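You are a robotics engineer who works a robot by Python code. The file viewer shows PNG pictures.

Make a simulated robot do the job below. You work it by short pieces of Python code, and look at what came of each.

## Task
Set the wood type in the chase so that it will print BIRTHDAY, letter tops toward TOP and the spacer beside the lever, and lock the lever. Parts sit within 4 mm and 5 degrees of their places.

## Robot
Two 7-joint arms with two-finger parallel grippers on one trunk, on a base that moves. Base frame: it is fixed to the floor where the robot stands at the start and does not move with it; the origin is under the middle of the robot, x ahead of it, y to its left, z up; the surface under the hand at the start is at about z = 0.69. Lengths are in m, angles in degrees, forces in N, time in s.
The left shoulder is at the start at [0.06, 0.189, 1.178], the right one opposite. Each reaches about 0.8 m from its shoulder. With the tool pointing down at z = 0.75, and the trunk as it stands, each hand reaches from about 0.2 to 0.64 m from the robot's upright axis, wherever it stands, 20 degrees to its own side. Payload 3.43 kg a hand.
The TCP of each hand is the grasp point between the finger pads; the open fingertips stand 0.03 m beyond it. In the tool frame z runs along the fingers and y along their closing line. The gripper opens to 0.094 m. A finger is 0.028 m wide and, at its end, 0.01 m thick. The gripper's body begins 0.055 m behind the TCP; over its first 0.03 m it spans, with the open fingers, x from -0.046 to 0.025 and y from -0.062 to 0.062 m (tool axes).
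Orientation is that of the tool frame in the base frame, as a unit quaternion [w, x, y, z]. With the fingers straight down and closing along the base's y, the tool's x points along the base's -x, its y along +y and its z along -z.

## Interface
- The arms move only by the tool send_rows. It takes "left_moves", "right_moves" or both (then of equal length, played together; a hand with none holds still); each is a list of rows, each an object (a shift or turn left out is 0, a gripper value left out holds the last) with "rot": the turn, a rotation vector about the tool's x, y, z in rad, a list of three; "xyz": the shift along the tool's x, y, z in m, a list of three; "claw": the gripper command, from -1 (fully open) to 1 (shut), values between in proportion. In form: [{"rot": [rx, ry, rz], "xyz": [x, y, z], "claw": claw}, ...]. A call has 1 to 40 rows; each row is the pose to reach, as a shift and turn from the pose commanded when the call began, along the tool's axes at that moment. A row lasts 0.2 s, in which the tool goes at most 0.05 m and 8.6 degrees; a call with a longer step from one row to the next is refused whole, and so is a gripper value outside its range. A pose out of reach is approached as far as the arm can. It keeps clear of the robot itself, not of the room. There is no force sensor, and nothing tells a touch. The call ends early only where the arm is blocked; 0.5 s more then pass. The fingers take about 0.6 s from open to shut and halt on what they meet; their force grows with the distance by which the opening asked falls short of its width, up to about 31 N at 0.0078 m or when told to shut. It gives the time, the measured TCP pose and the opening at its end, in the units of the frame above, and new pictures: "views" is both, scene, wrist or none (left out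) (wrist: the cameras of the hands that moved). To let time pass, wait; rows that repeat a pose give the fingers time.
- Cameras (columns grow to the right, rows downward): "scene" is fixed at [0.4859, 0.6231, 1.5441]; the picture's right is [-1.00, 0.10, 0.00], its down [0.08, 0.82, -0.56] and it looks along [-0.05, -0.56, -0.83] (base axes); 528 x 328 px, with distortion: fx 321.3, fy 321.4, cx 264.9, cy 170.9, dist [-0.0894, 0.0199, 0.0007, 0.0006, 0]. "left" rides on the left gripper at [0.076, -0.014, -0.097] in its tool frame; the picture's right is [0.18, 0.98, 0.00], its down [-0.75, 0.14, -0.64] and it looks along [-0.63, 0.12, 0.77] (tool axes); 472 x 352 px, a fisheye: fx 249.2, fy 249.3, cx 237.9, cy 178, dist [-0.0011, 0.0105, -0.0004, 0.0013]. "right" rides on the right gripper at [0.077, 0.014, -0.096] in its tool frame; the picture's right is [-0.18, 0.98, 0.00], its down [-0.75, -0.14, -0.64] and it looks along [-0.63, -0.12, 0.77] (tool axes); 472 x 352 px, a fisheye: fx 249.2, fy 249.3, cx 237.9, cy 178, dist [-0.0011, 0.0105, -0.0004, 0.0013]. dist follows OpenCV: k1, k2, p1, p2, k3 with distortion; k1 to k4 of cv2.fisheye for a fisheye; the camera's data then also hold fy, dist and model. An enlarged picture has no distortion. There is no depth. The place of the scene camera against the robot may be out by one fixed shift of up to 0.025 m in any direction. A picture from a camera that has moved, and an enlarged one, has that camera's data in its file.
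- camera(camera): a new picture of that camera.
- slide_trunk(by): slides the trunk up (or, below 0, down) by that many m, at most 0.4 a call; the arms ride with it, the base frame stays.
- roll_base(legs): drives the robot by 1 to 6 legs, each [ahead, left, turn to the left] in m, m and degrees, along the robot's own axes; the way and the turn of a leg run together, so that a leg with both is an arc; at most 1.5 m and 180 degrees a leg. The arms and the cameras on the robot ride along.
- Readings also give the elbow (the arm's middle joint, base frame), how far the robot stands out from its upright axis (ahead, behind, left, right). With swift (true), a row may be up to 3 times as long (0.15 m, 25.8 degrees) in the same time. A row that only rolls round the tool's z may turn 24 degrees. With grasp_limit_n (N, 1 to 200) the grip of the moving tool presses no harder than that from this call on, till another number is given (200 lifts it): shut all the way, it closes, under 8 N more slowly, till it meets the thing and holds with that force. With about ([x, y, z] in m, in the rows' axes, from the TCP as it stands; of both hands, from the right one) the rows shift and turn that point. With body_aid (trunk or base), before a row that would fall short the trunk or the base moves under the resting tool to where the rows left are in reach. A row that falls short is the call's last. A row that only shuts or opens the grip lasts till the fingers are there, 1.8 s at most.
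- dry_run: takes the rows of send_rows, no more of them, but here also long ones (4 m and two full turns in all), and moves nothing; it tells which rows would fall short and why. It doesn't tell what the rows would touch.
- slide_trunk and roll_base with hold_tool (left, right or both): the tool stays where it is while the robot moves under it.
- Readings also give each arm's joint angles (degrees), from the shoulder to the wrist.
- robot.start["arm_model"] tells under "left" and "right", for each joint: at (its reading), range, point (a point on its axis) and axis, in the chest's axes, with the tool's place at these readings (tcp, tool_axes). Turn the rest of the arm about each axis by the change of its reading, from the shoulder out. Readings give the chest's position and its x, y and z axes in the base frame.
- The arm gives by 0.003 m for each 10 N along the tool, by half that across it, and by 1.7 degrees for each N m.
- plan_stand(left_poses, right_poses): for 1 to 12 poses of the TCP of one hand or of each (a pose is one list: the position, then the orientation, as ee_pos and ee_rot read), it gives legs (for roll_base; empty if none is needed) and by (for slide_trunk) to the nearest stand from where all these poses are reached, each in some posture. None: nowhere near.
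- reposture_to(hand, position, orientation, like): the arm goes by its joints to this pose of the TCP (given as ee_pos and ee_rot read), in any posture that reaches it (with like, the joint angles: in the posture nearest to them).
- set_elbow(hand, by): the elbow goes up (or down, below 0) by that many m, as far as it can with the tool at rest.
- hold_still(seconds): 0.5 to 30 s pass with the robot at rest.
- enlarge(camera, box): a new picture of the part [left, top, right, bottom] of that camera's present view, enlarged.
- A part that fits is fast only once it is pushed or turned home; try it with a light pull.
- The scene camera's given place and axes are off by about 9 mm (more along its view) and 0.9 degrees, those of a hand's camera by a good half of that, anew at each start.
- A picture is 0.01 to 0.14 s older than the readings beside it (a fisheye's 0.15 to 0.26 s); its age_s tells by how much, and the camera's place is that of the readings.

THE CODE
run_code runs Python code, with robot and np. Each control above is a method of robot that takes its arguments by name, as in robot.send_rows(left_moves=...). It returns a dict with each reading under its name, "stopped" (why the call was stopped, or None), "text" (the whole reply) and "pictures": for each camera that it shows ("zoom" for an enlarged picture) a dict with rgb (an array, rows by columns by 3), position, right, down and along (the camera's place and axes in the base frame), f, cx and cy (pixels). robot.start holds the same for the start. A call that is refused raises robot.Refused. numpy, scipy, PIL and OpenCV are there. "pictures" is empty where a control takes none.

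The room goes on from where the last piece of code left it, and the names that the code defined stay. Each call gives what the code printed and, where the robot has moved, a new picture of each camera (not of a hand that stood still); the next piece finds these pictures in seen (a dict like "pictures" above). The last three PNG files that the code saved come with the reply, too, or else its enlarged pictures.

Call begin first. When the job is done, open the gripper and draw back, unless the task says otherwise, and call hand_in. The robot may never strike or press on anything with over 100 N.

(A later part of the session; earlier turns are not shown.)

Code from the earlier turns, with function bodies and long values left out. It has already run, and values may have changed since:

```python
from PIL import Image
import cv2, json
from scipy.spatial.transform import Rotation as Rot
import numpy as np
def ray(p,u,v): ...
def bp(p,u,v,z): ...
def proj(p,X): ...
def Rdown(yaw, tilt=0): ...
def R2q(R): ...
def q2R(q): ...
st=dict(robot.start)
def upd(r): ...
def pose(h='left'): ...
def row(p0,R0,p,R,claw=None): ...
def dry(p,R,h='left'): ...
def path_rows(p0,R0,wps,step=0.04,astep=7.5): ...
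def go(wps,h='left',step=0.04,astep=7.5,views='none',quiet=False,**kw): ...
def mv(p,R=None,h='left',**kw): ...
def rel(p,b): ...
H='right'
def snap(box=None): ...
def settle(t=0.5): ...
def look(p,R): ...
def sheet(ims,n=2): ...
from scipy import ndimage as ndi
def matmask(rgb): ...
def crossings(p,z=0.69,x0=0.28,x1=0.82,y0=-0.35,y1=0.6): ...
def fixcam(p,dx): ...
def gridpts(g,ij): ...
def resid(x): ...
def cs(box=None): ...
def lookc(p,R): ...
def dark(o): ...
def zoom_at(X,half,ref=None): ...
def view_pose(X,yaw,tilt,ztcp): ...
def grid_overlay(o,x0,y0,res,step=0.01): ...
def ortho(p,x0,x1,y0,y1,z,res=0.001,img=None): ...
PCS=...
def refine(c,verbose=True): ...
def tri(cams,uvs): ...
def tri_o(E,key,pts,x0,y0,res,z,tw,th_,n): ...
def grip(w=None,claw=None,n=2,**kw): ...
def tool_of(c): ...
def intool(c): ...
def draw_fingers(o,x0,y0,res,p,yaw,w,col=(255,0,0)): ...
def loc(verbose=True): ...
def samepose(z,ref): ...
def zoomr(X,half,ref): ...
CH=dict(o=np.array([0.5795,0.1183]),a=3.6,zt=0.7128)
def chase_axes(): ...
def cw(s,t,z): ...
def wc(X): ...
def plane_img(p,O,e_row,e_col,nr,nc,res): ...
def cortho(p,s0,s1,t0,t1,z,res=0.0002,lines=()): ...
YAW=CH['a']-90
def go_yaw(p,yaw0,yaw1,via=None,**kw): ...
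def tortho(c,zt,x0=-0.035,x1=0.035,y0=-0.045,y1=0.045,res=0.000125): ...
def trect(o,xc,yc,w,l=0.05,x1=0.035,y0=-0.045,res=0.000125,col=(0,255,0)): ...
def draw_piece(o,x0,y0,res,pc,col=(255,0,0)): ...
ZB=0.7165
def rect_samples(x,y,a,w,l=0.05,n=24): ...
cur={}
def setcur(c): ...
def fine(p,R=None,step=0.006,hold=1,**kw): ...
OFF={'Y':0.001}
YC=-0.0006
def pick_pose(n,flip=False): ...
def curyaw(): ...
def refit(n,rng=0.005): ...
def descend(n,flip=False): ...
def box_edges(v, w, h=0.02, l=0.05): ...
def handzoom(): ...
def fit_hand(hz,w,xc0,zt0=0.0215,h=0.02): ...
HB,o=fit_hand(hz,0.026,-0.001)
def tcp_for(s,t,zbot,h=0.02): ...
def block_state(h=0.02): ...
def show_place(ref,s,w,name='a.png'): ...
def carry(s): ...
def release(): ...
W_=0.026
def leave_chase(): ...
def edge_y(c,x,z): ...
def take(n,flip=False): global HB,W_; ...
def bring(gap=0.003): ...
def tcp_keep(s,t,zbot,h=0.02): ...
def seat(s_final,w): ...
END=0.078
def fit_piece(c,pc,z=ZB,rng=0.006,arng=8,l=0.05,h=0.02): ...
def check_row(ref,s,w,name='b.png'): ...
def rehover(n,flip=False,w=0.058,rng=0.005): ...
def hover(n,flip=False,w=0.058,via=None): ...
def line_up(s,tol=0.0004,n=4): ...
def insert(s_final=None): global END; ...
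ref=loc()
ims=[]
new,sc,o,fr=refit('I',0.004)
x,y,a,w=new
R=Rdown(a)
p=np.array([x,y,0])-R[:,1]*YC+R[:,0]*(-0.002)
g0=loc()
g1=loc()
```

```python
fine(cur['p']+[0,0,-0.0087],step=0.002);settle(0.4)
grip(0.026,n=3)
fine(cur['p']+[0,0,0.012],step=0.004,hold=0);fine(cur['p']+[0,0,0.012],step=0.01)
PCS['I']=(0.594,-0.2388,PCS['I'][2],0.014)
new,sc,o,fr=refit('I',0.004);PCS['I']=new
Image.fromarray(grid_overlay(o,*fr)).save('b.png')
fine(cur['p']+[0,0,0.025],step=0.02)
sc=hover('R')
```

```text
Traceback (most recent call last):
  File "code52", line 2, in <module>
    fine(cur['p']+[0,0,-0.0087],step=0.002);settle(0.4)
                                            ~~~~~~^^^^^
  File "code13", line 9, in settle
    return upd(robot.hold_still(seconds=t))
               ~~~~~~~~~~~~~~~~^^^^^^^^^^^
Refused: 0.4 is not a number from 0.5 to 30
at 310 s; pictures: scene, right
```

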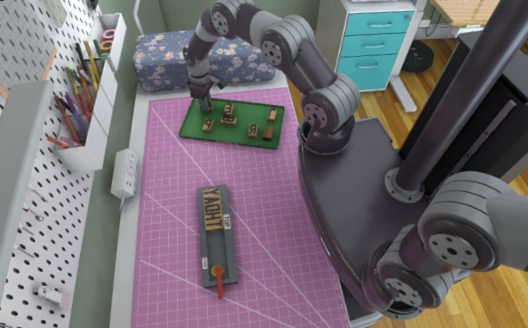

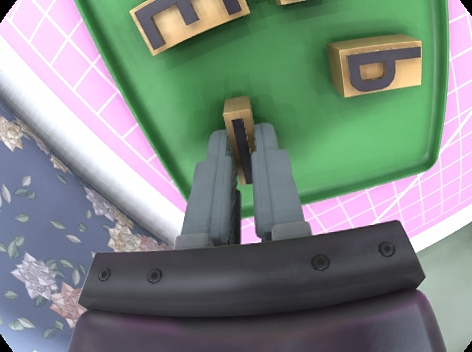

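```python
grip(0.026,n=3)
fine(cur['p']+[0,0,0.012],step=0.004,hold=0);fine(cur['p']+[0,0,0.012],step=0.01)
PCS['I']=(0.594,-0.2388,PCS['I'][2],0.014)
new,sc,o,fr=refit('I',0.004);PCS['I']=new
Image.fromarray(grid_overlay(o,*fr)).save('b.png')
fine(cur['p']+[0,0,0.025],step=0.02)
sc=hover('R')
```

```text
refine n 17 res 0.11 [ 0.4 -0.3 -2. ] [-0.19  0.    0.03]
I shift mm [-0.6 -0.1] deg 0.2 score 0.92 z vis 0.7617 read 0.7652
[65.3, 22.6, 44.5, 107.6, -3.3, 5.3, -40.2]
refine n 27 res 0.10 [ 0.6  0.1 -1.9] [-0.11  0.01  0.09]
R shift mm [-0.6  0.7] deg -0.2 score 0.91 z vis 0.7552 read 0.7565
at 318 s; pictures: scene, right, b.png, a.png
```

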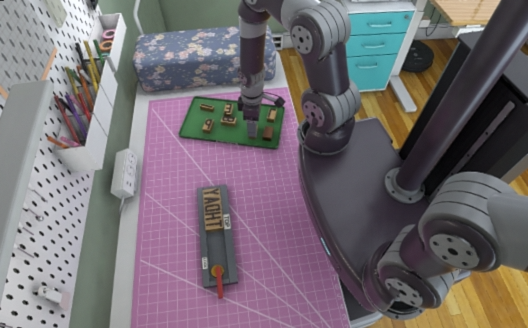

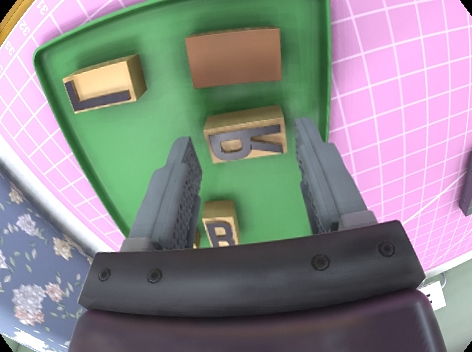

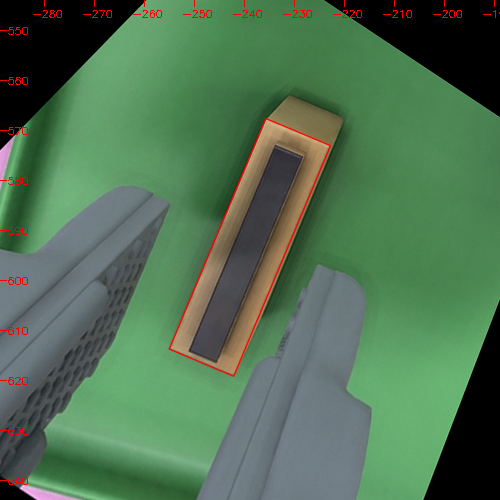

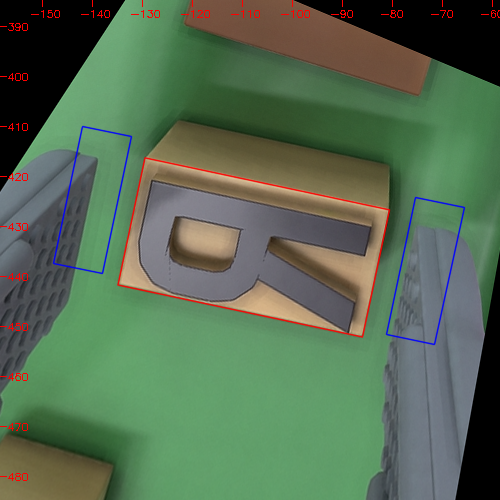

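```python
take('R');bring()
```

```text
in hand mm [-2.32 -0.9  23.29] score 0.68
opening 0.0494
in hand mm [-2.99 -0.82 21.66] score 0.65
right at [0.5704 0.2703 0.7857] err mm [-0.3  1.  -4.3] deg 0.2 open 0.0494
[-15.5, 25.8, 38.9, 100.6, -0.3, 14.8, 112.0] 0.0494
block bottom s,t,z [147.58   1.85 731.72] rot err [-0.01  0.08  0.17]
block bottom s,t,z [146.94   0.43 715.78] rot err [-0.05  0.08 -0.32]
block bottom s,t,z [146.7   -0.66 715.17] rot err [-0.06  0.08 -0.33]
block bottom s,t,z [146.84   0.27 715.18] rot err [-0.08  0.09 -0.33]
at 336 s; pictures: scene, right, b.png, a.png, c.png
```

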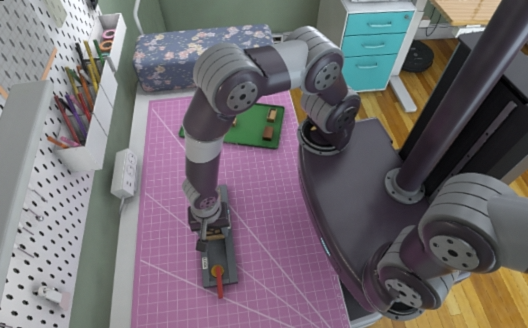

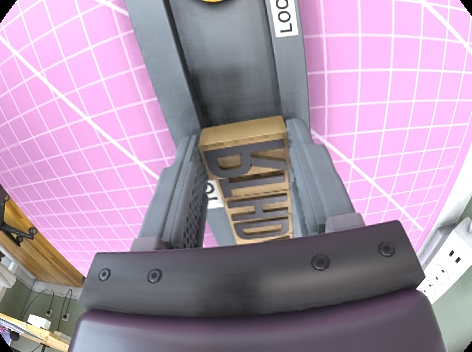

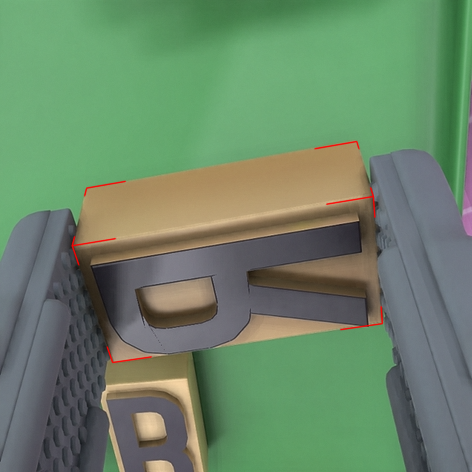

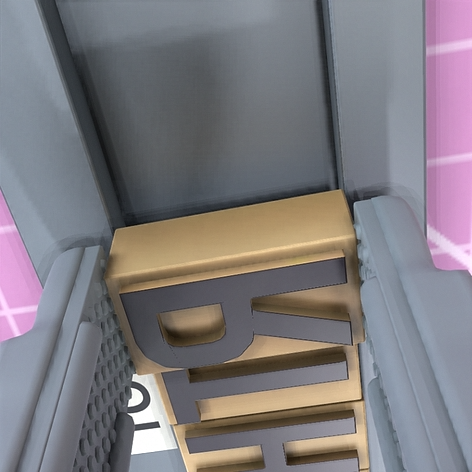

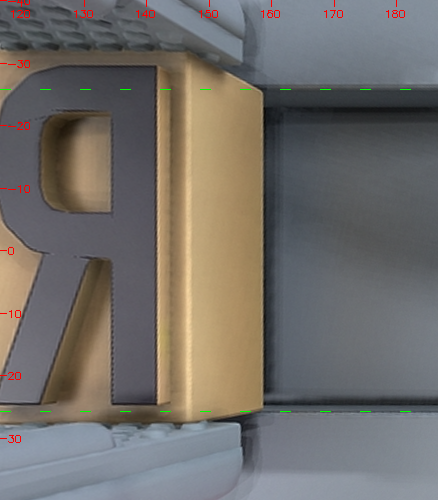

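```python
insert()
leave_chase()
OFF['I']=0.0075
sc=hover('I',flip=True,via=[[0.6,0.0,0.80]])
```

```text
block bottom s,t,z [146.84   0.27 715.18] rot err [-0.08  0.09 -0.33]
block bottom s,t,z [146.5   -0.08 709.95] rot err [-0.05  0.06 -0.32]
in hand mm [-2.98 -0.83 21.68] score 0.61
block bottom s,t,z [146.5   -0.08 709.95] rot err [-0.05  0.06 -0.32]
block bottom s,t,z [143.37  -0.05 701.73] rot err [ 0.1  -0.02 -0.29]
in hand mm [-3.04 -0.86 21.83] score 0.47
0.0582
in hand mm [-2.39 -0.65 21.9 ] score 0.59
far face s [156.4 156.4 156.4 156.4 156.4] expected 156.1
[57.9, 52.4, 22.8, 67.0, -0.2, 37.9, 64.8]
refine n 21 res 0.13 [ 2.4 -1.2 -2.1] [ 0.07 -0.18 -0.05]
I shift mm [ 0.6 -0.3] deg 0.1 score 0.91 z vis 0.7557 read 0.7582
at 350 s; pictures: scene, right, b.png, a.png
```

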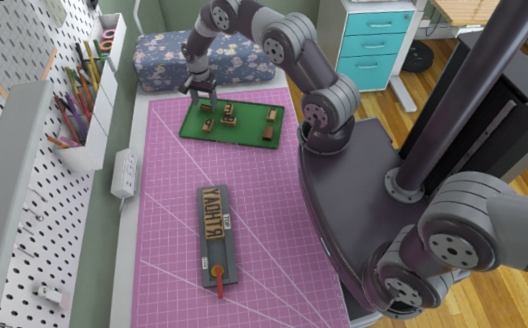

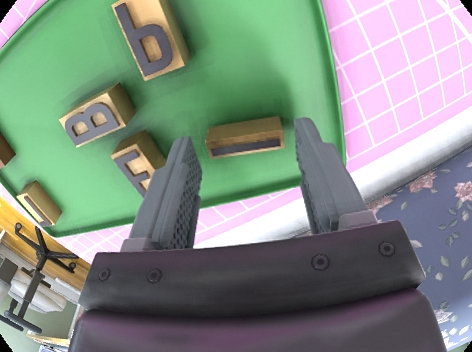

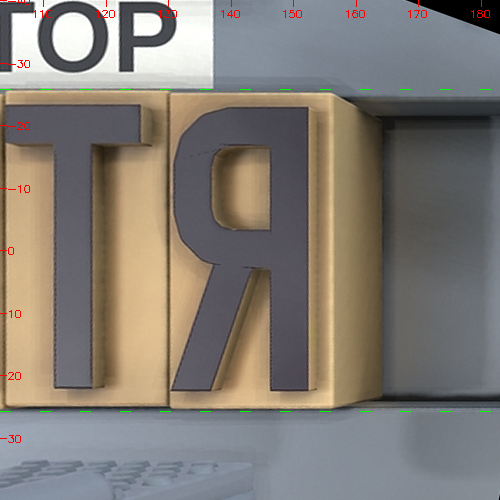

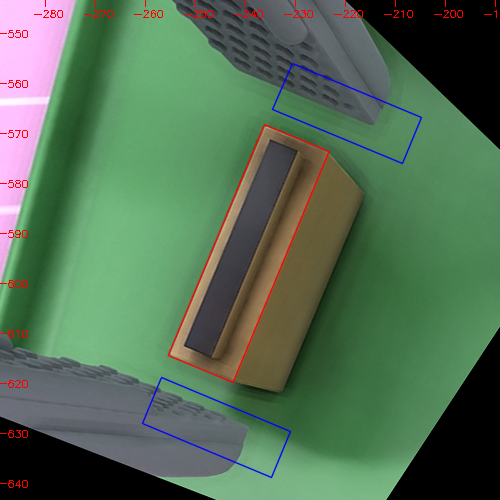

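```python
take('I',flip=True);bring()
```

```text
in hand mm [-11.02  -1.71  22.14] score 0.70
Traceback (most recent call last):
  File "code56", line 1, in <module>
    take('I',flip=True);bring()
    ~~~~^^^^^^^^^^^^^^^
  File "code41", line 10, in take
    Image.fromarray(o).save('b.png');raise Exception('piece not where expected')
                                     ^^^^^^^^^^^^^^^^^^^^^^^^^^^^^^^^^^^^^^^^^^^
Exception: piece not where expected
at 352 s; pictures: scene, right, b.png
```

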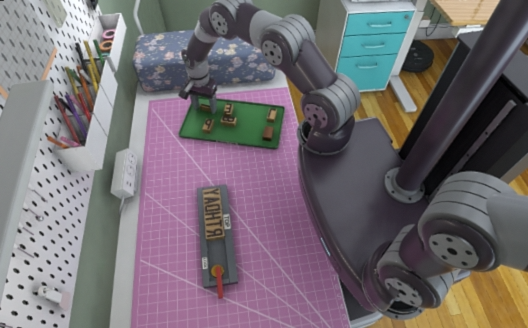

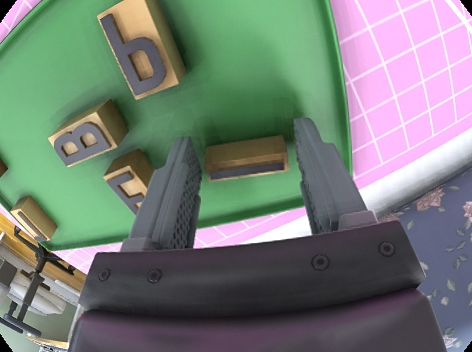

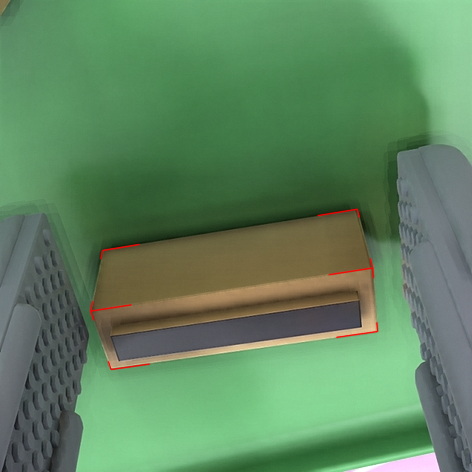

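```python
def close_lift(off):
    global HB
    w=grip(claw=1,n=3,grasp_limit_n=12);settle(0.5);w=st[H+'_opening'];print('opening',w)
    assert 0.047<w<0.052
    fine(cur['p']+[0,0,0.012],step=0.004,hold=0);fine(cur['p']+[0,0,0.045],step=0.015);settle(0.5)
    hz=handzoom();HB,o=fit_hand(hz,W_,-off);Image.fromarray(o).save('b.png')
    assert 0.047<st[H+'_opening']<0.052
fine(cur['p']+cur['R']@[-0.003,-0.0007,0.0004]);settle(0.5)
v,o=fit_hand(handzoom(),W_,-0.0075)
assert -0.009<v[0]<-0.0055 and 0.0205<v[2]<0.0228
close_lift(0.0075);bring()
```

```text
in hand mm [-7.59 -0.9  21.57] score 0.68
opening 0.0495
in hand mm [-7.91 -0.79 22.15] score 0.64
right at [0.5691 0.2977 0.7911] err mm [0.  3.7 1.1] deg 0.5 open 0.0495
[-19.3, 26.9, 38.7, 97.9, -0.4, 16.6, 115.9] 0.0495
block bottom s,t,z [167.69   3.59 731.11] rot err [-0.04  0.06  0.16]
block bottom s,t,z [165.77  -0.58 714.52] rot err [-0.04  0.05  0.15]
block bottom s,t,z [165.32   0.38 715.1 ] rot err [-0.05  0.07  0.16]
block bottom s,t,z [166.04   0.43 714.65] rot err [-0.06  0.07  0.15]
block bottom s,t,z [166.04   0.43 714.65] rot err [-0.06  0.07  0.16]
at 369 s; pictures: scene, right, b.png, a.png, c.png
```

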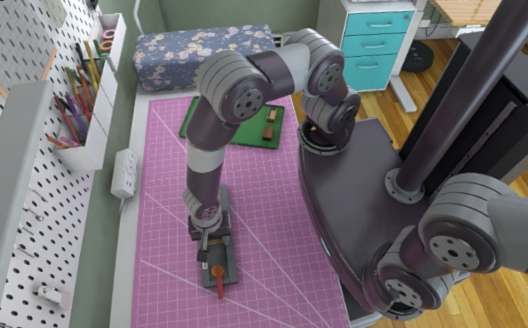

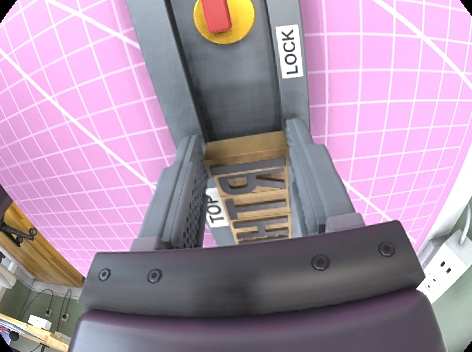

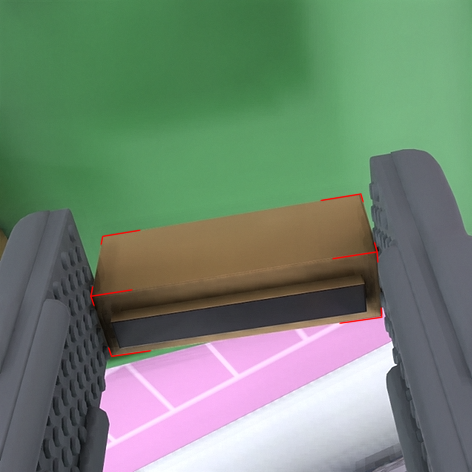

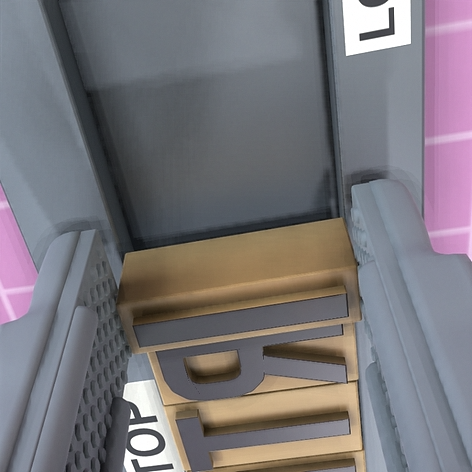

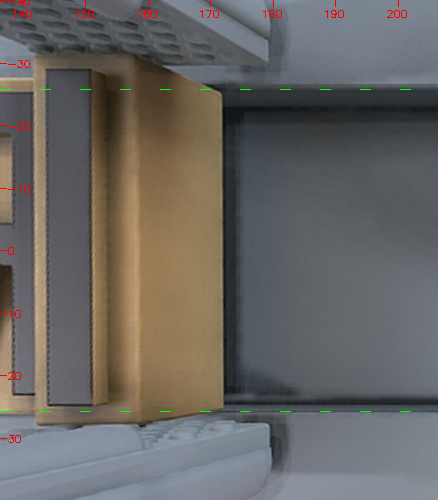

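```python
insert(END+W_/2-0.0002)
leave_chase()
sc=hover('B',via=[[0.6,0.0,0.80]])
```

```text
block bottom s,t,z [166.04   0.43 714.65] rot err [-0.06  0.07  0.16]
block bottom s,t,z [165.46   0.24 710.22] rot err [-0.04  0.05  0.15]
in hand mm [-7.9  -0.76 22.22] score 0.71
block bottom s,t,z [165.46   0.24 710.22] rot err [-0.04  0.05  0.15]
block bottom s,t,z [163.58  -0.39 701.96] rot err [ 0.04 -0.06  0.14]
in hand mm [-7.96 -0.8  22.37] score 0.49
0.0585
in hand mm [-7.53 -0.68 22.13] score 0.59
far face s [170.3 170.3 170.3 170.3 170.3] expected 170.2
[60.0, 35.1, 35.5, 88.5, -0.1, 21.2, -123.9]
refine n 1 res 0.03 [-0.7  0.  -0.5] [0.01 0.04 0.05]
B shift mm [-1.2  2. ] deg -0.2 score 0.90 z vis 0.7559 read 0.7567
at 384 s; pictures: scene, right, b.png, a.png
```

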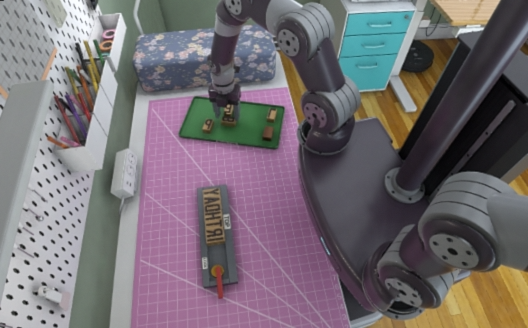

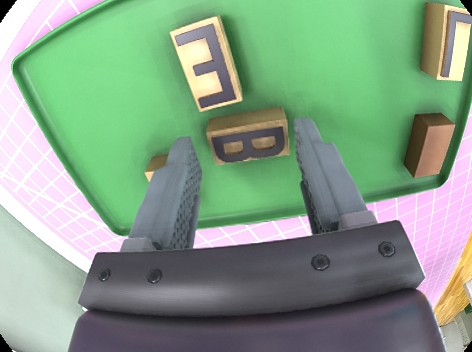

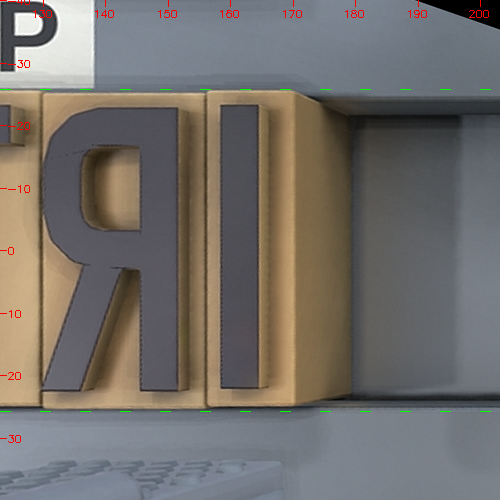

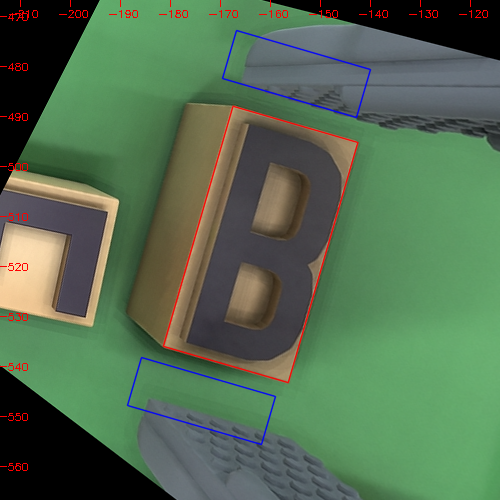

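```python
take('B');bring()
```

```text
in hand mm [-1.93 -1.49 21.5 ] score 0.62
opening 0.0494
in hand mm [-2.23 -0.79 21.76] score 0.64
right at [0.5693 0.3074 0.7699] err mm [ 1.1 -0.8 -2.9] deg 0.3 open 0.0494
[-21.3, 27.5, 39.2, 96.3, 1.1, 17.0, 116.8] 0.0494
block bottom s,t,z [187.48   1.   728.19] rot err [ 0.3   0.27 -0.22]
block bottom s,t,z [186.38  -1.35 715.42] rot err [ 0.34  0.27 -0.21]
block bottom s,t,z [187.    -0.24 714.99] rot err [ 0.35  0.26 -0.21]
at 401 s; pictures: scene, right, b.png, a.png, c.png
```

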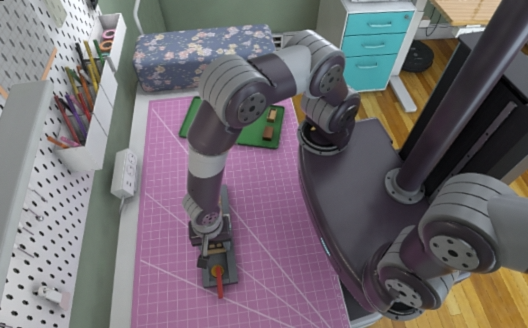

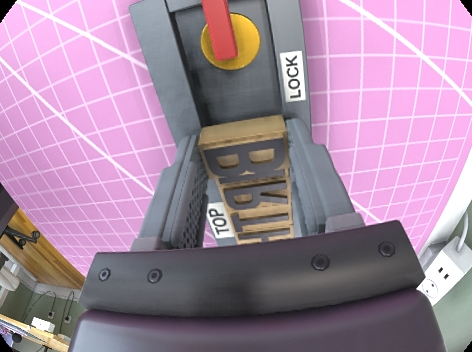

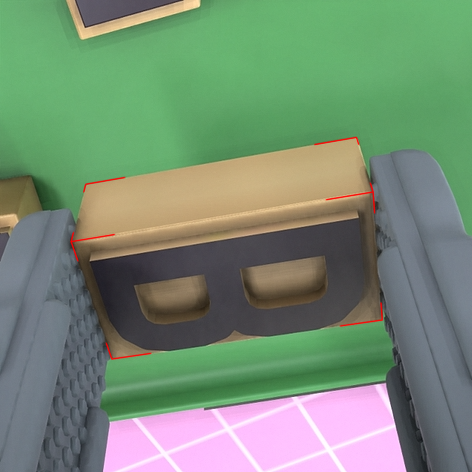

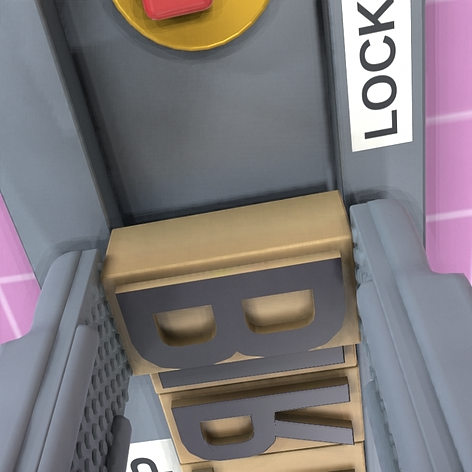

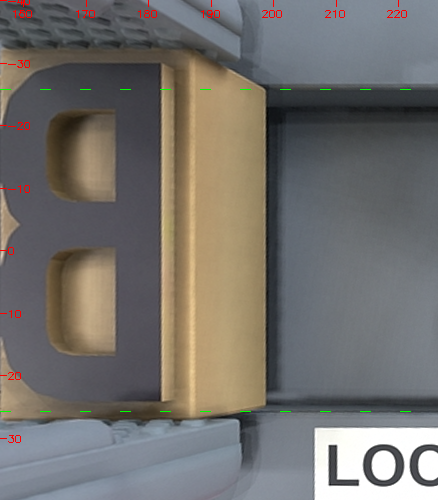

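```python
insert()
leave_chase()
go_yaw([0.48,-0.13,0.79],curyaw(),-17,via=[[0.6,0.0,0.80]],quiet=True)
print(st['right_joint angles'])
p,yaw=pick_pose('S',True)
d=dry([p[0],p[1],0.738],Rdown(yaw),H)['text'];print(yaw,d)
if 'every row' in d: sc=hover('S',flip=True)
```

```text
block bottom s,t,z [187.    -0.24 714.99] rot err [ 0.35  0.26 -0.21]
block bottom s,t,z [186.65   0.22 709.09] rot err [ 0.34  0.25 -0.21]
in hand mm [-2.37 -0.81 21.8 ] score 0.66
block bottom s,t,z [186.65   0.22 709.09] rot err [ 0.34  0.25 -0.21]
block bottom s,t,z [183.28  -0.04 701.9 ] rot err [ 0.25  0.09 -0.16]
in hand mm [-2.51 -0.89 22.11] score 0.52
0.0584
in hand mm [ 0.18 -0.28 21.53] score 0.61
far face s [196.6 196.6 196.6 196.7 196.6] expected 195.8
[60.8, 22.8, 39.2, 101.2, -0.6, 16.9, -33.1]
-16.899999999999977 every row is in reach
[73.2, 17.3, 49.8, 112.0, -3.9, 1.0, -42.7]
refine n 36 res 0.10 [-1.  -0.2 -1.4] [-0.19 -0.02  0.08]
S shift mm [-0.6 -0. ] deg -0.2 score 0.87 z vis 0.7548 read 0.7575
at 417 s; pictures: scene, right, b.png, a.png
```

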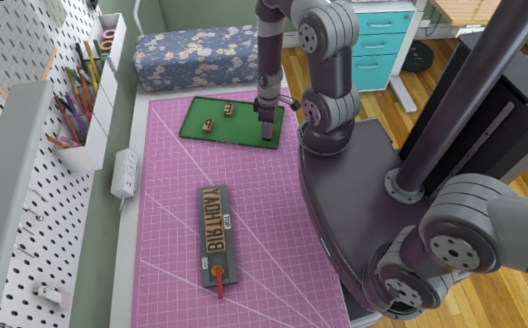

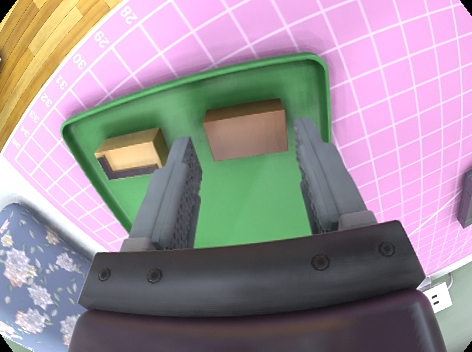

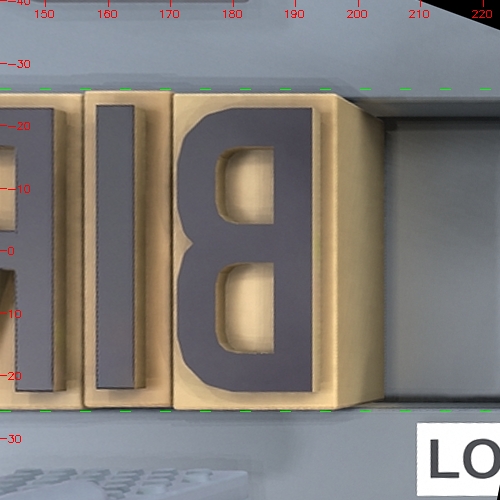

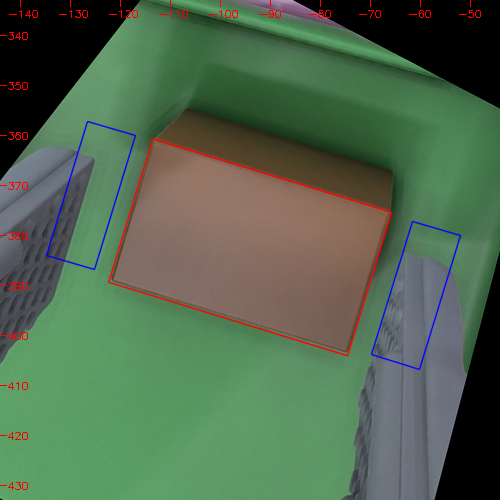

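```python
take('S',flip=True)
s=END+0.015+0.0027
p=tcp_for(s,0,0.735);p0=pose(H)[0]
go_yaw([p[0],p[1],0.795],curyaw(),YAW,via=[[p0[0]+0.03,p0[1]-0.02,0.80],[0.5,-0.1,0.80],[0.6,0.0,0.805]],quiet=True)
mv(p,Rdown(YAW),H,quiet=True)
print(st['right_joint angles'],st[H+'_opening'])
settle(0.6);ref=loc(False);setcur(ref);block_state()
fine(tcp_for(s,0,0.727),Rdown(YAW));settle(0.6);ref=loc(False);setcur(ref);block_state()
hz=handzoom();v,o=fit_hand(hz,W_,HB[0],HB[2]);Image.fromarray(o).save('a.png')
Image.fromarray(trect(tortho(hz,HB[2]),HB[0],HB[1],0.03)).save('c.png')
```

```text
in hand mm [-0.88 -0.73 22.91] score 0.53
opening 0.0492
in hand mm [-0.51 -0.8  21.64] score 0.63
right at [0.563  0.3332 0.7917] err mm [-3.7  0.8 -3.3] deg 0.5 open 0.0492
[-25.1, 26.3, 39.8, 92.6, -0.2, 21.1, 121.8] 0.0492
block bottom s,t,z [215.7    3.29 735.73] rot err [ 0.11 -0.05 -0.13]
block bottom s,t,z [214.27  -0.87 727.27] rot err [ 0.08 -0.03 -0.15]
in hand mm [-0.68 -0.84 21.73] score 0.63
at 432 s; pictures: scene, right, b.png, a.png, c.png
```

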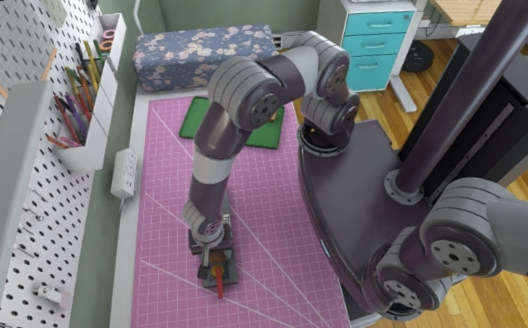

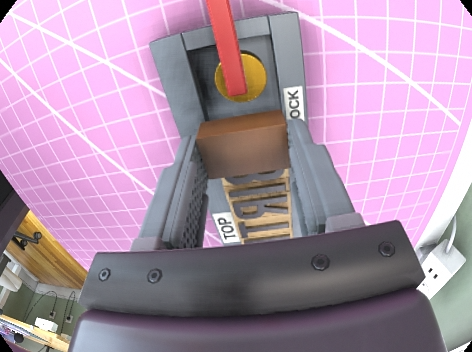

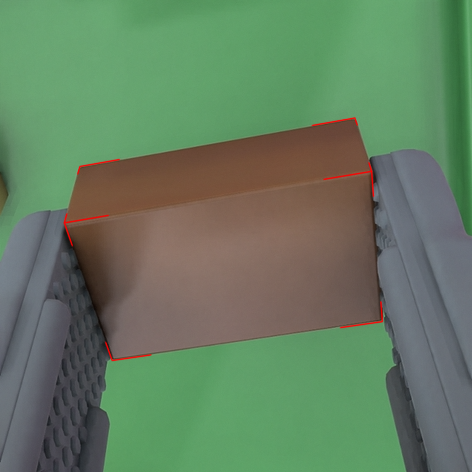

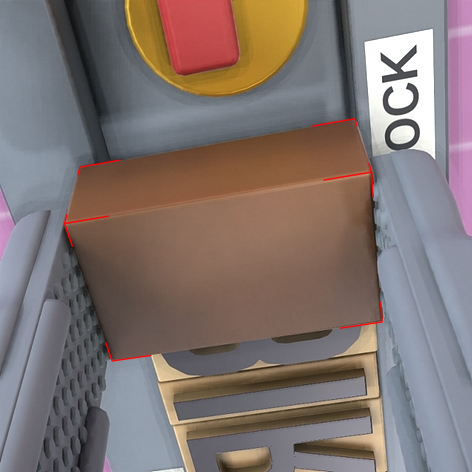

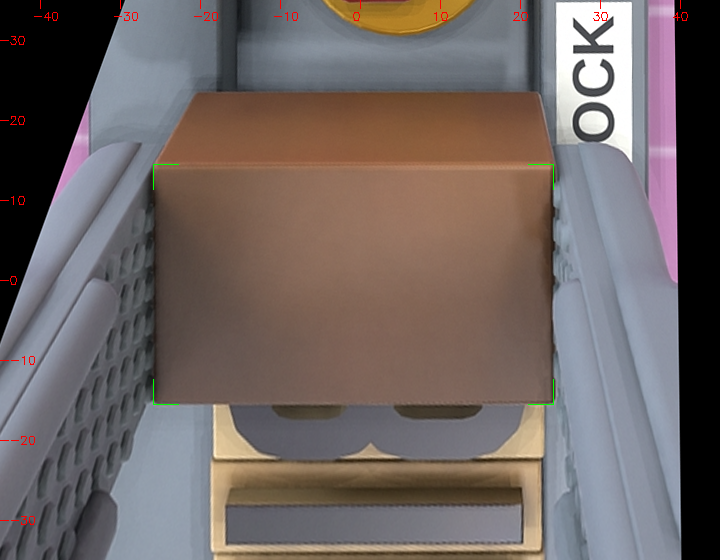

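```python
fine(tcp_keep(s,-0.0003,CH['zt']+0.0025),step=0.004)
ref=line_up(s)
b,e=block_state()
assert abs(b[1])<0.0006 and abs(b[0]-s)<0.0013
insert()
```

```text
block bottom s,t,z [214.25  -0.17 714.9 ] rot err [ 0.09 -0.04 -0.15]
block bottom s,t,z [214.25  -0.17 714.9 ] rot err [ 0.09 -0.04 -0.15]
block bottom s,t,z [214.25  -0.17 714.9 ] rot err [ 0.09 -0.04 -0.15]
block bottom s,t,z [214.83  -0.14 708.46] rot err [ 0.09 -0.04 -0.15]
in hand mm [-0.58 -0.83 21.6 ] score 0.56
block bottom s,t,z [214.83  -0.14 708.46] rot err [ 0.09 -0.04 -0.15]
block bottom s,t,z [211.68   0.22 702.23] rot err [ 0.11 -0.04 -0.15]
in hand mm [-0.45 -0.84 21.57] score 0.49
0.0584
in hand mm [ 0.67 -0.5  21.67] score 0.57
far face s [226.6 226.7 226.6 226.6 226.6] expected 226.1
at 441 s; pictures: scene, right, a.png, b.png
```

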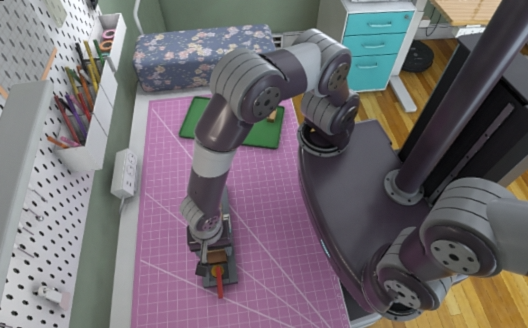

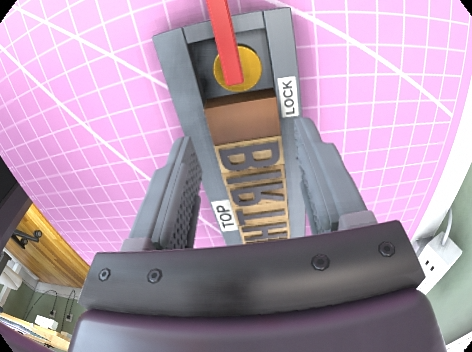

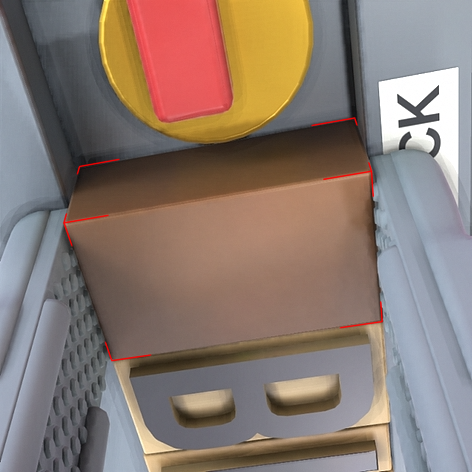

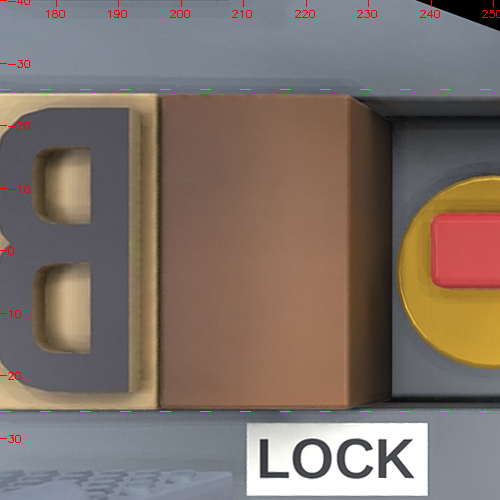

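```python
leave_chase()
grip(0.094)
LV=[]
for (s_,t_,z_),yaw in [((0.235,-0.011,0.79),YAW),((0.28,0.01,0.775),YAW+90),((0.28,-0.005,0.775),YAW-55)]:
    go_yaw(cw(s_,t_,z_),curyaw(),yaw,quiet=True);settle(0.6);ref=loc();print(st['right_joint angles'])
    LV.append((ref,zoomr(cw(0.278,0,0.72),85,ref)))
Image.fromarray(sheet([cv2.resize(z['rgb'],(472,472)) for _,z in LV],3)).save('a.png')
Image.fromarray(sheet([cortho(z,0.22,0.335,-0.045,0.045,0.724,0.00016) for _,z in LV],2)).save('b.png')
```

```text
refine n 90 res 0.12 [ 1.9  0.7 -0.4] [ 0.18 -0.11 -0.09]
[-28.5, 24.6, 39.0, 93.6, 0.2, 22.8, 124.5]
refine n 67 res 0.11 [-0.1  2.3 -0.6] [-0.18 -0.08  0.02]
[-32.3, 33.5, 35.2, 83.8, 0.0, 27.6, 38.8]
refine n 79 res 0.10 [1.6 0.  0.2] [-0.   -0.12 -0.09]
[-32.8, 45.1, 14.8, 100.4, 3.9, 19.3, 173.0]
at 454 s; pictures: scene, right, a.png, b.png
```

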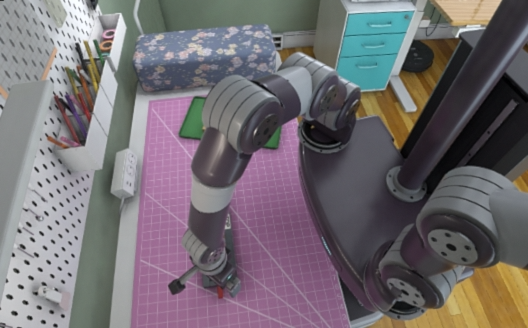

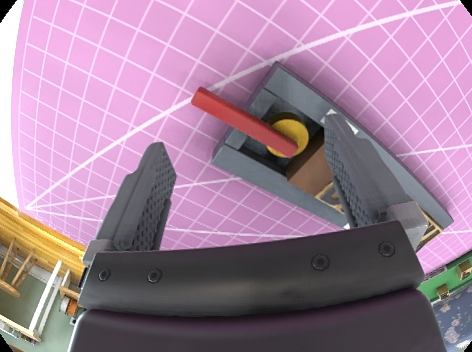

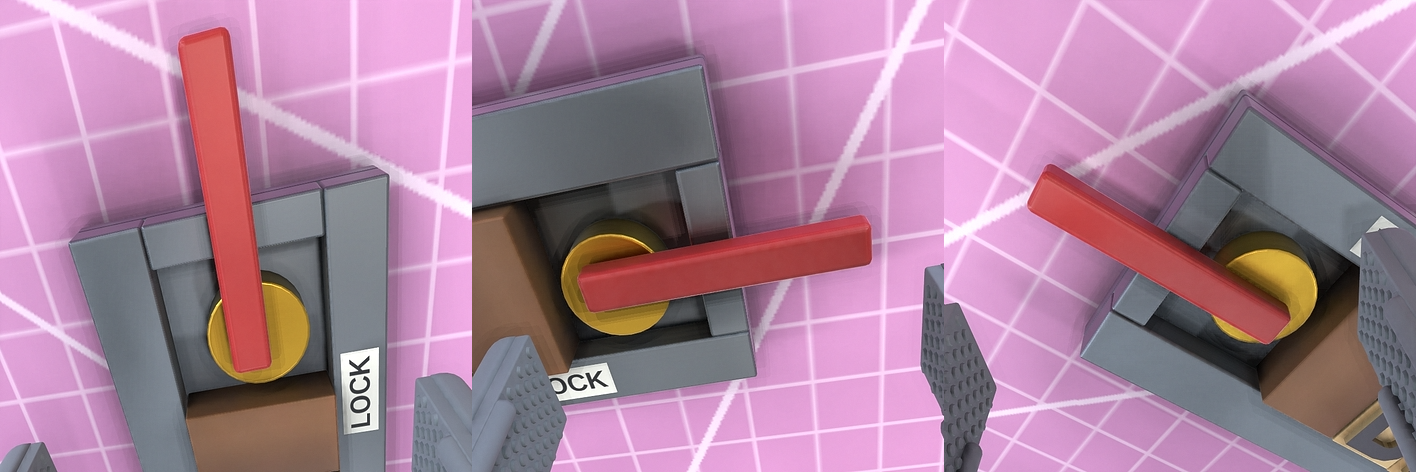

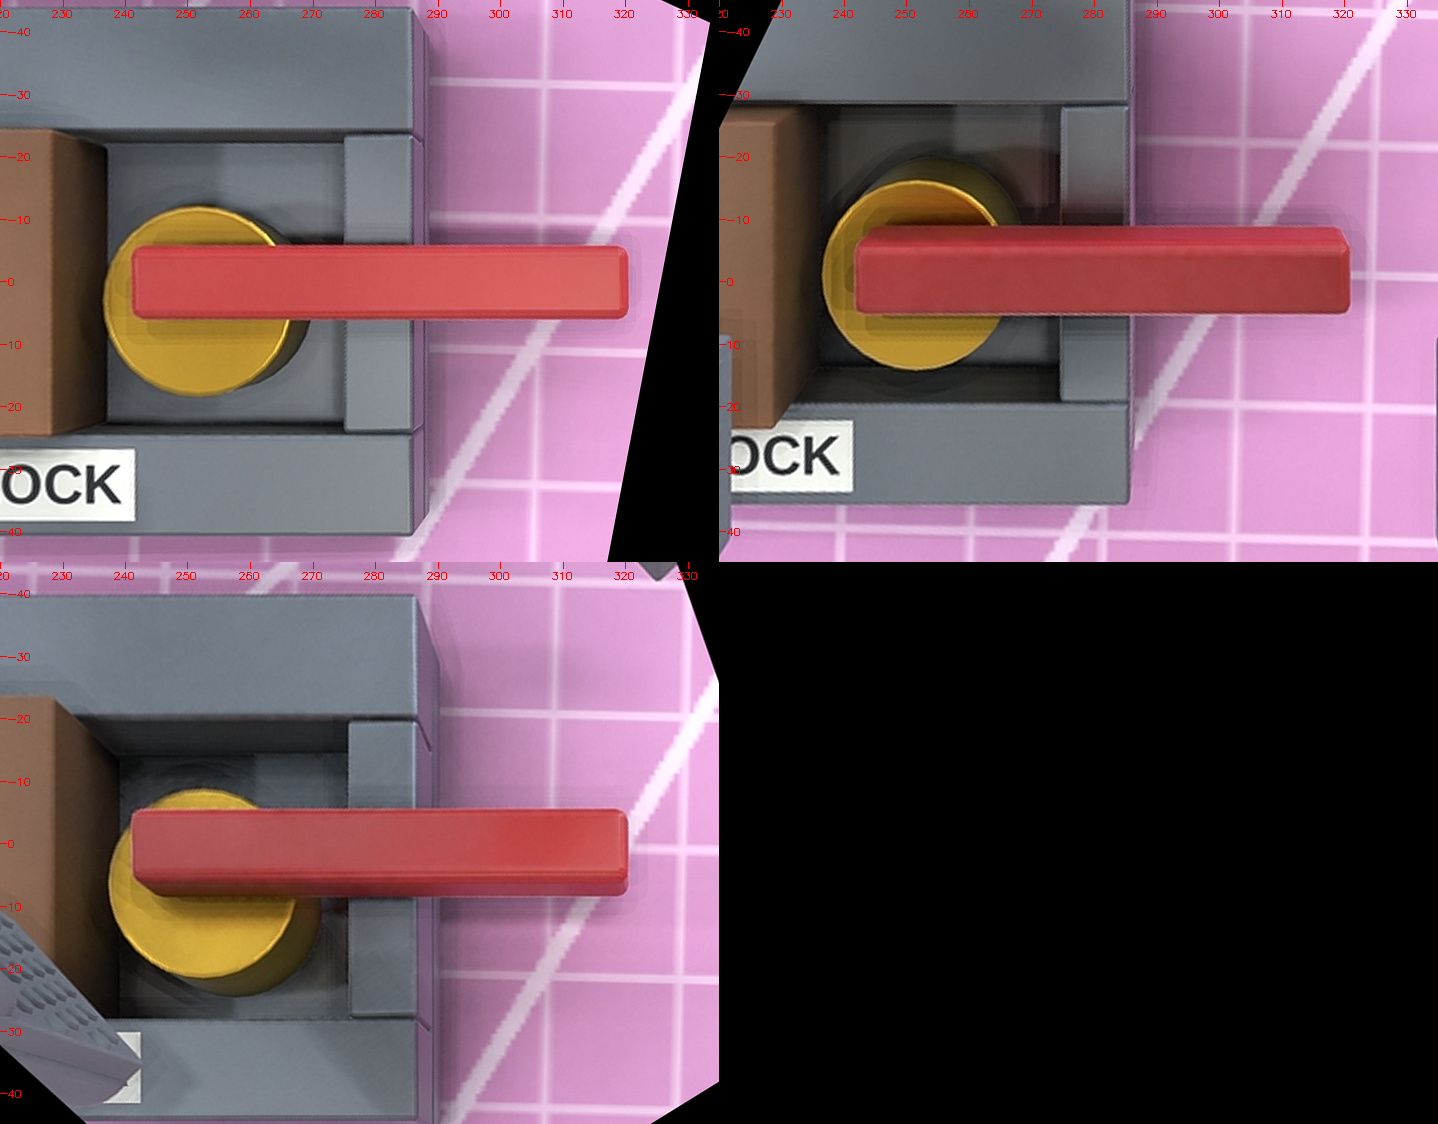

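```python
PIV=np.array([0.246,0.0]);RG=0.058;ZL=0.7235;ZTL=0.7452
def lever_pose(phi,z=ZTL,r=RG):
    f=np.radians(phi);R=Rdown(CH['a']+90-phi)
    return cw(PIV[0]+r*np.cos(f),PIV[1]+r*np.sin(f),z)-R[:,1]*(-0.0008),R
go_yaw(cw(0.27,0.0,0.79),curyaw(),CH['a']+90,quiet=True);print(st['right_joint angles'])
p0,R0=pose(H)
print(robot.dry_run(right_moves=[row(p0,R0,*lever_pose(0,0.77))]+[row(p0,R0,*lever_pose(f)) for f in range(0,126,6)])['text'])
grip(0.026)
mv(*lever_pose(0,0.765),H);settle(0.6);ref=loc();setcur(ref);print(wc(cur['p']),st['right_joint angles'])
def lever_fit(ref,name='a.png'):
    tp=ref['tool'][0];z=zoomr((cw(*PIV,ZL)*0.4+0.6*np.array([tp[0],tp[1],ZL])),100,ref)
    o=cortho(z,0.19,0.34,-0.04,0.095,ZL,0.00025)
    Image.fromarray(o).save(name)
    et,es=chase_axes();o=plane_img(z,cw(0.19,-0.04,ZL),et,es,540,600,0.00025).astype(float)
    m=(o[...,0]>1.6*o[...,1])&(o[...,0]>1.5*o[...,2])&(o[...,0]>70)&(o[...,1]<1.25*o[...,2])
    lab,n=ndi.label(ndi.binary_opening(m,iterations=2));m=lab==1+np.argmax(ndi.sum(m,lab,range(1,n+1)))
    i,j=np.nonzero(m);P=np.stack([0.19+j*0.00025,-0.04+i*0.00025],1);c=P.mean(0)
    d=np.linalg.svd(P-c,full_matrices=False)[2][0]
    if d@(c-PIV)<0:d=-d
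    a=(P-PIV)@d;nrm=np.array([-d[1],d[0]])
    print('lever angle %.1f, from %.1f to %.1f, side offset %.2f mm'%(np.degrees(np.arctan2(d[1],d[0])),a.min()*1000,a.max()*1000,(c-PIV)@nrm*1000))
    return np.degrees(np.arctan2(d[1],d[0]))
lever_fit(ref)
```

```text
[-32.0, 41.0, 17.3, 100.3, 0.2, 21.2, -51.5]
every row is in reach
right at [0.5607 0.4213 0.7649] err mm [ 1.2 -0.  -0.1] deg 0.3 open 0.0257
refine n 80 res 0.09 [-0.8  0.4 -1. ] [-0.09 -0.11 -0.11]
[ 0.3038 -0.001   0.7647] [-35.7, 47.4, 16.6, 93.7, 0.3, 21.8, -48.6]
lever angle 0.6, from -5.0 to 74.5, side offset -1.01 mm
at 466 s; pictures: scene, right, a.png
```

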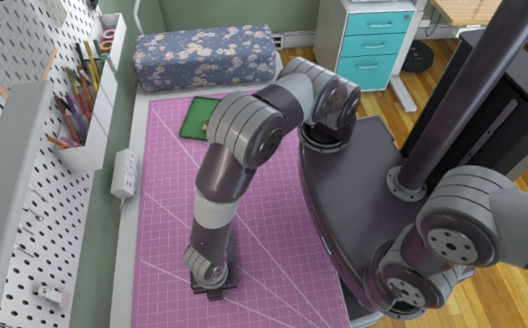

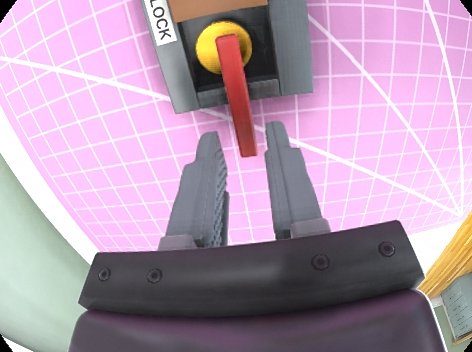

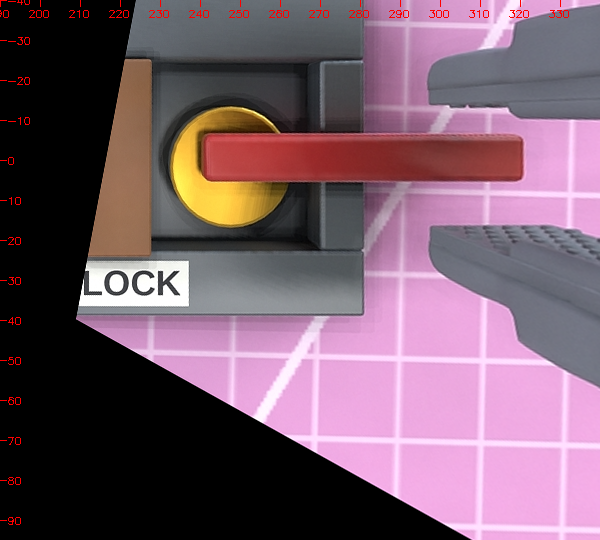

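```python
fine(*lever_pose(0));settle(0.5);ref=loc();print(wc(ref['tool'][0]),wc(cur['p']))
print(grip(claw=1,n=3,grasp_limit_n=15));settle(0.5);print(st[H+'_opening'])
PHI=0
def turn_to(phi,dphi=2.5,name='a.png'):
    global PHI
    n=int(np.ceil(abs(phi-PHI)/dphi));L=[lever_pose(PHI+(phi-PHI)*i/n) for i in range(1,n+1)]
    r=upd(robot.send_rows(right_moves=[row(cur['p'],cur['R'],a,b) for a,b in L]))
    if r['stopped']: print('STOPPED',r['stopped'])
    cur['p'],cur['R']=L[-1];PHI=phi
    settle(0.5);ref=loc(False)
    lag=cur['R'].T@(ref['tool'][0]-cur['p'])
    print('cmd',phi,'tool off (radial in, lag, down) mm',np.round(lag*1000,1),'rot',np.round(np.degrees(Rot.from_matrix(cur['R'].T@ref['tool'][1]).as_rotvec()),1),'open',st[H+'_opening'])
    a=lever_fit(ref,name)
    return a,lag
turn_to(10);turn_to(30)
```

```text
refine n 56 res 0.10 [-0.2  0.6 -0.6] [-0.08 -0.05 -0.14]
[ 0.3041 -0.0008  0.7458] [ 0.304  -0.0008  0.7452]
0.0118
0.0117
cmd 10 tool off (radial in, lag, down) mm [-0.5  0.5  0.2] rot [-0.2  0.3  0.4] open 0.0118
lever angle 10.8, from -5.2 to 53.5, side offset -1.46 mm
cmd 30 tool off (radial in, lag, down) mm [-0.2  1.2  0.3] rot [0.  0.5 0.4] open 0.0117
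lever angle 30.9, from -5.7 to 60.3, side offset -2.16 mm
at 474 s; pictures: scene, right, a.png
```

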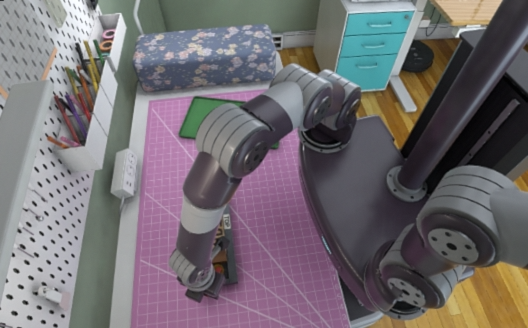

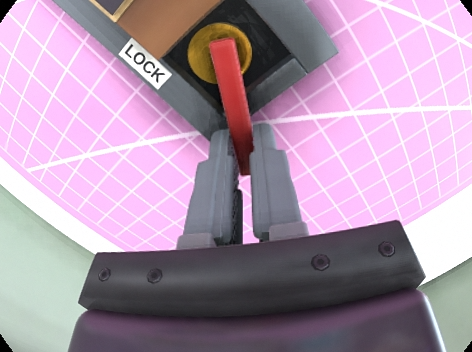

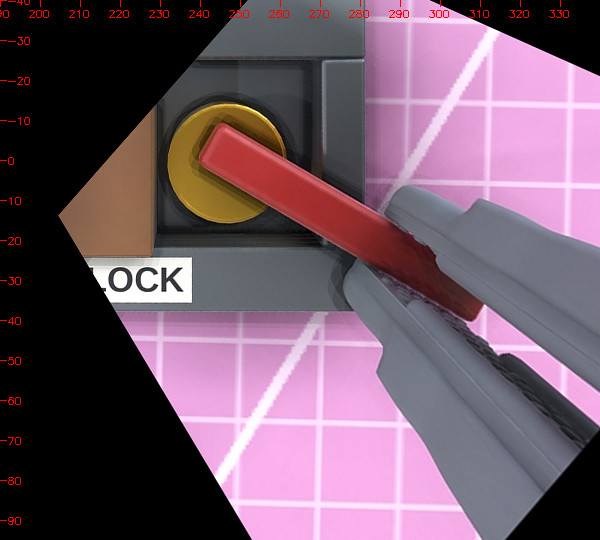

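```python
def near_view(name='b.png'):
    ref=loc(False);z=zoomr(cw(0.245,0.003,0.718),55,ref)
    print('cam at',wc(ref['position']))
    o=np.hstack([cortho(z,0.21,0.285,-0.035,0.04,zz,0.000125) for zz in(0.7146,ZL)])
    Image.fromarray(o).save(name);return ref,z
_=near_view()
z=LV[0][1]
Image.fromarray(np.hstack([cortho(z,0.21,0.285,-0.035,0.04,zz,0.000125) for zz in(0.7146,ZL)])).save('a.png')
```

```text
cam at [ 0.2365 -0.0213  0.8414]
at 474 s; pictures: b.png, a.png
```

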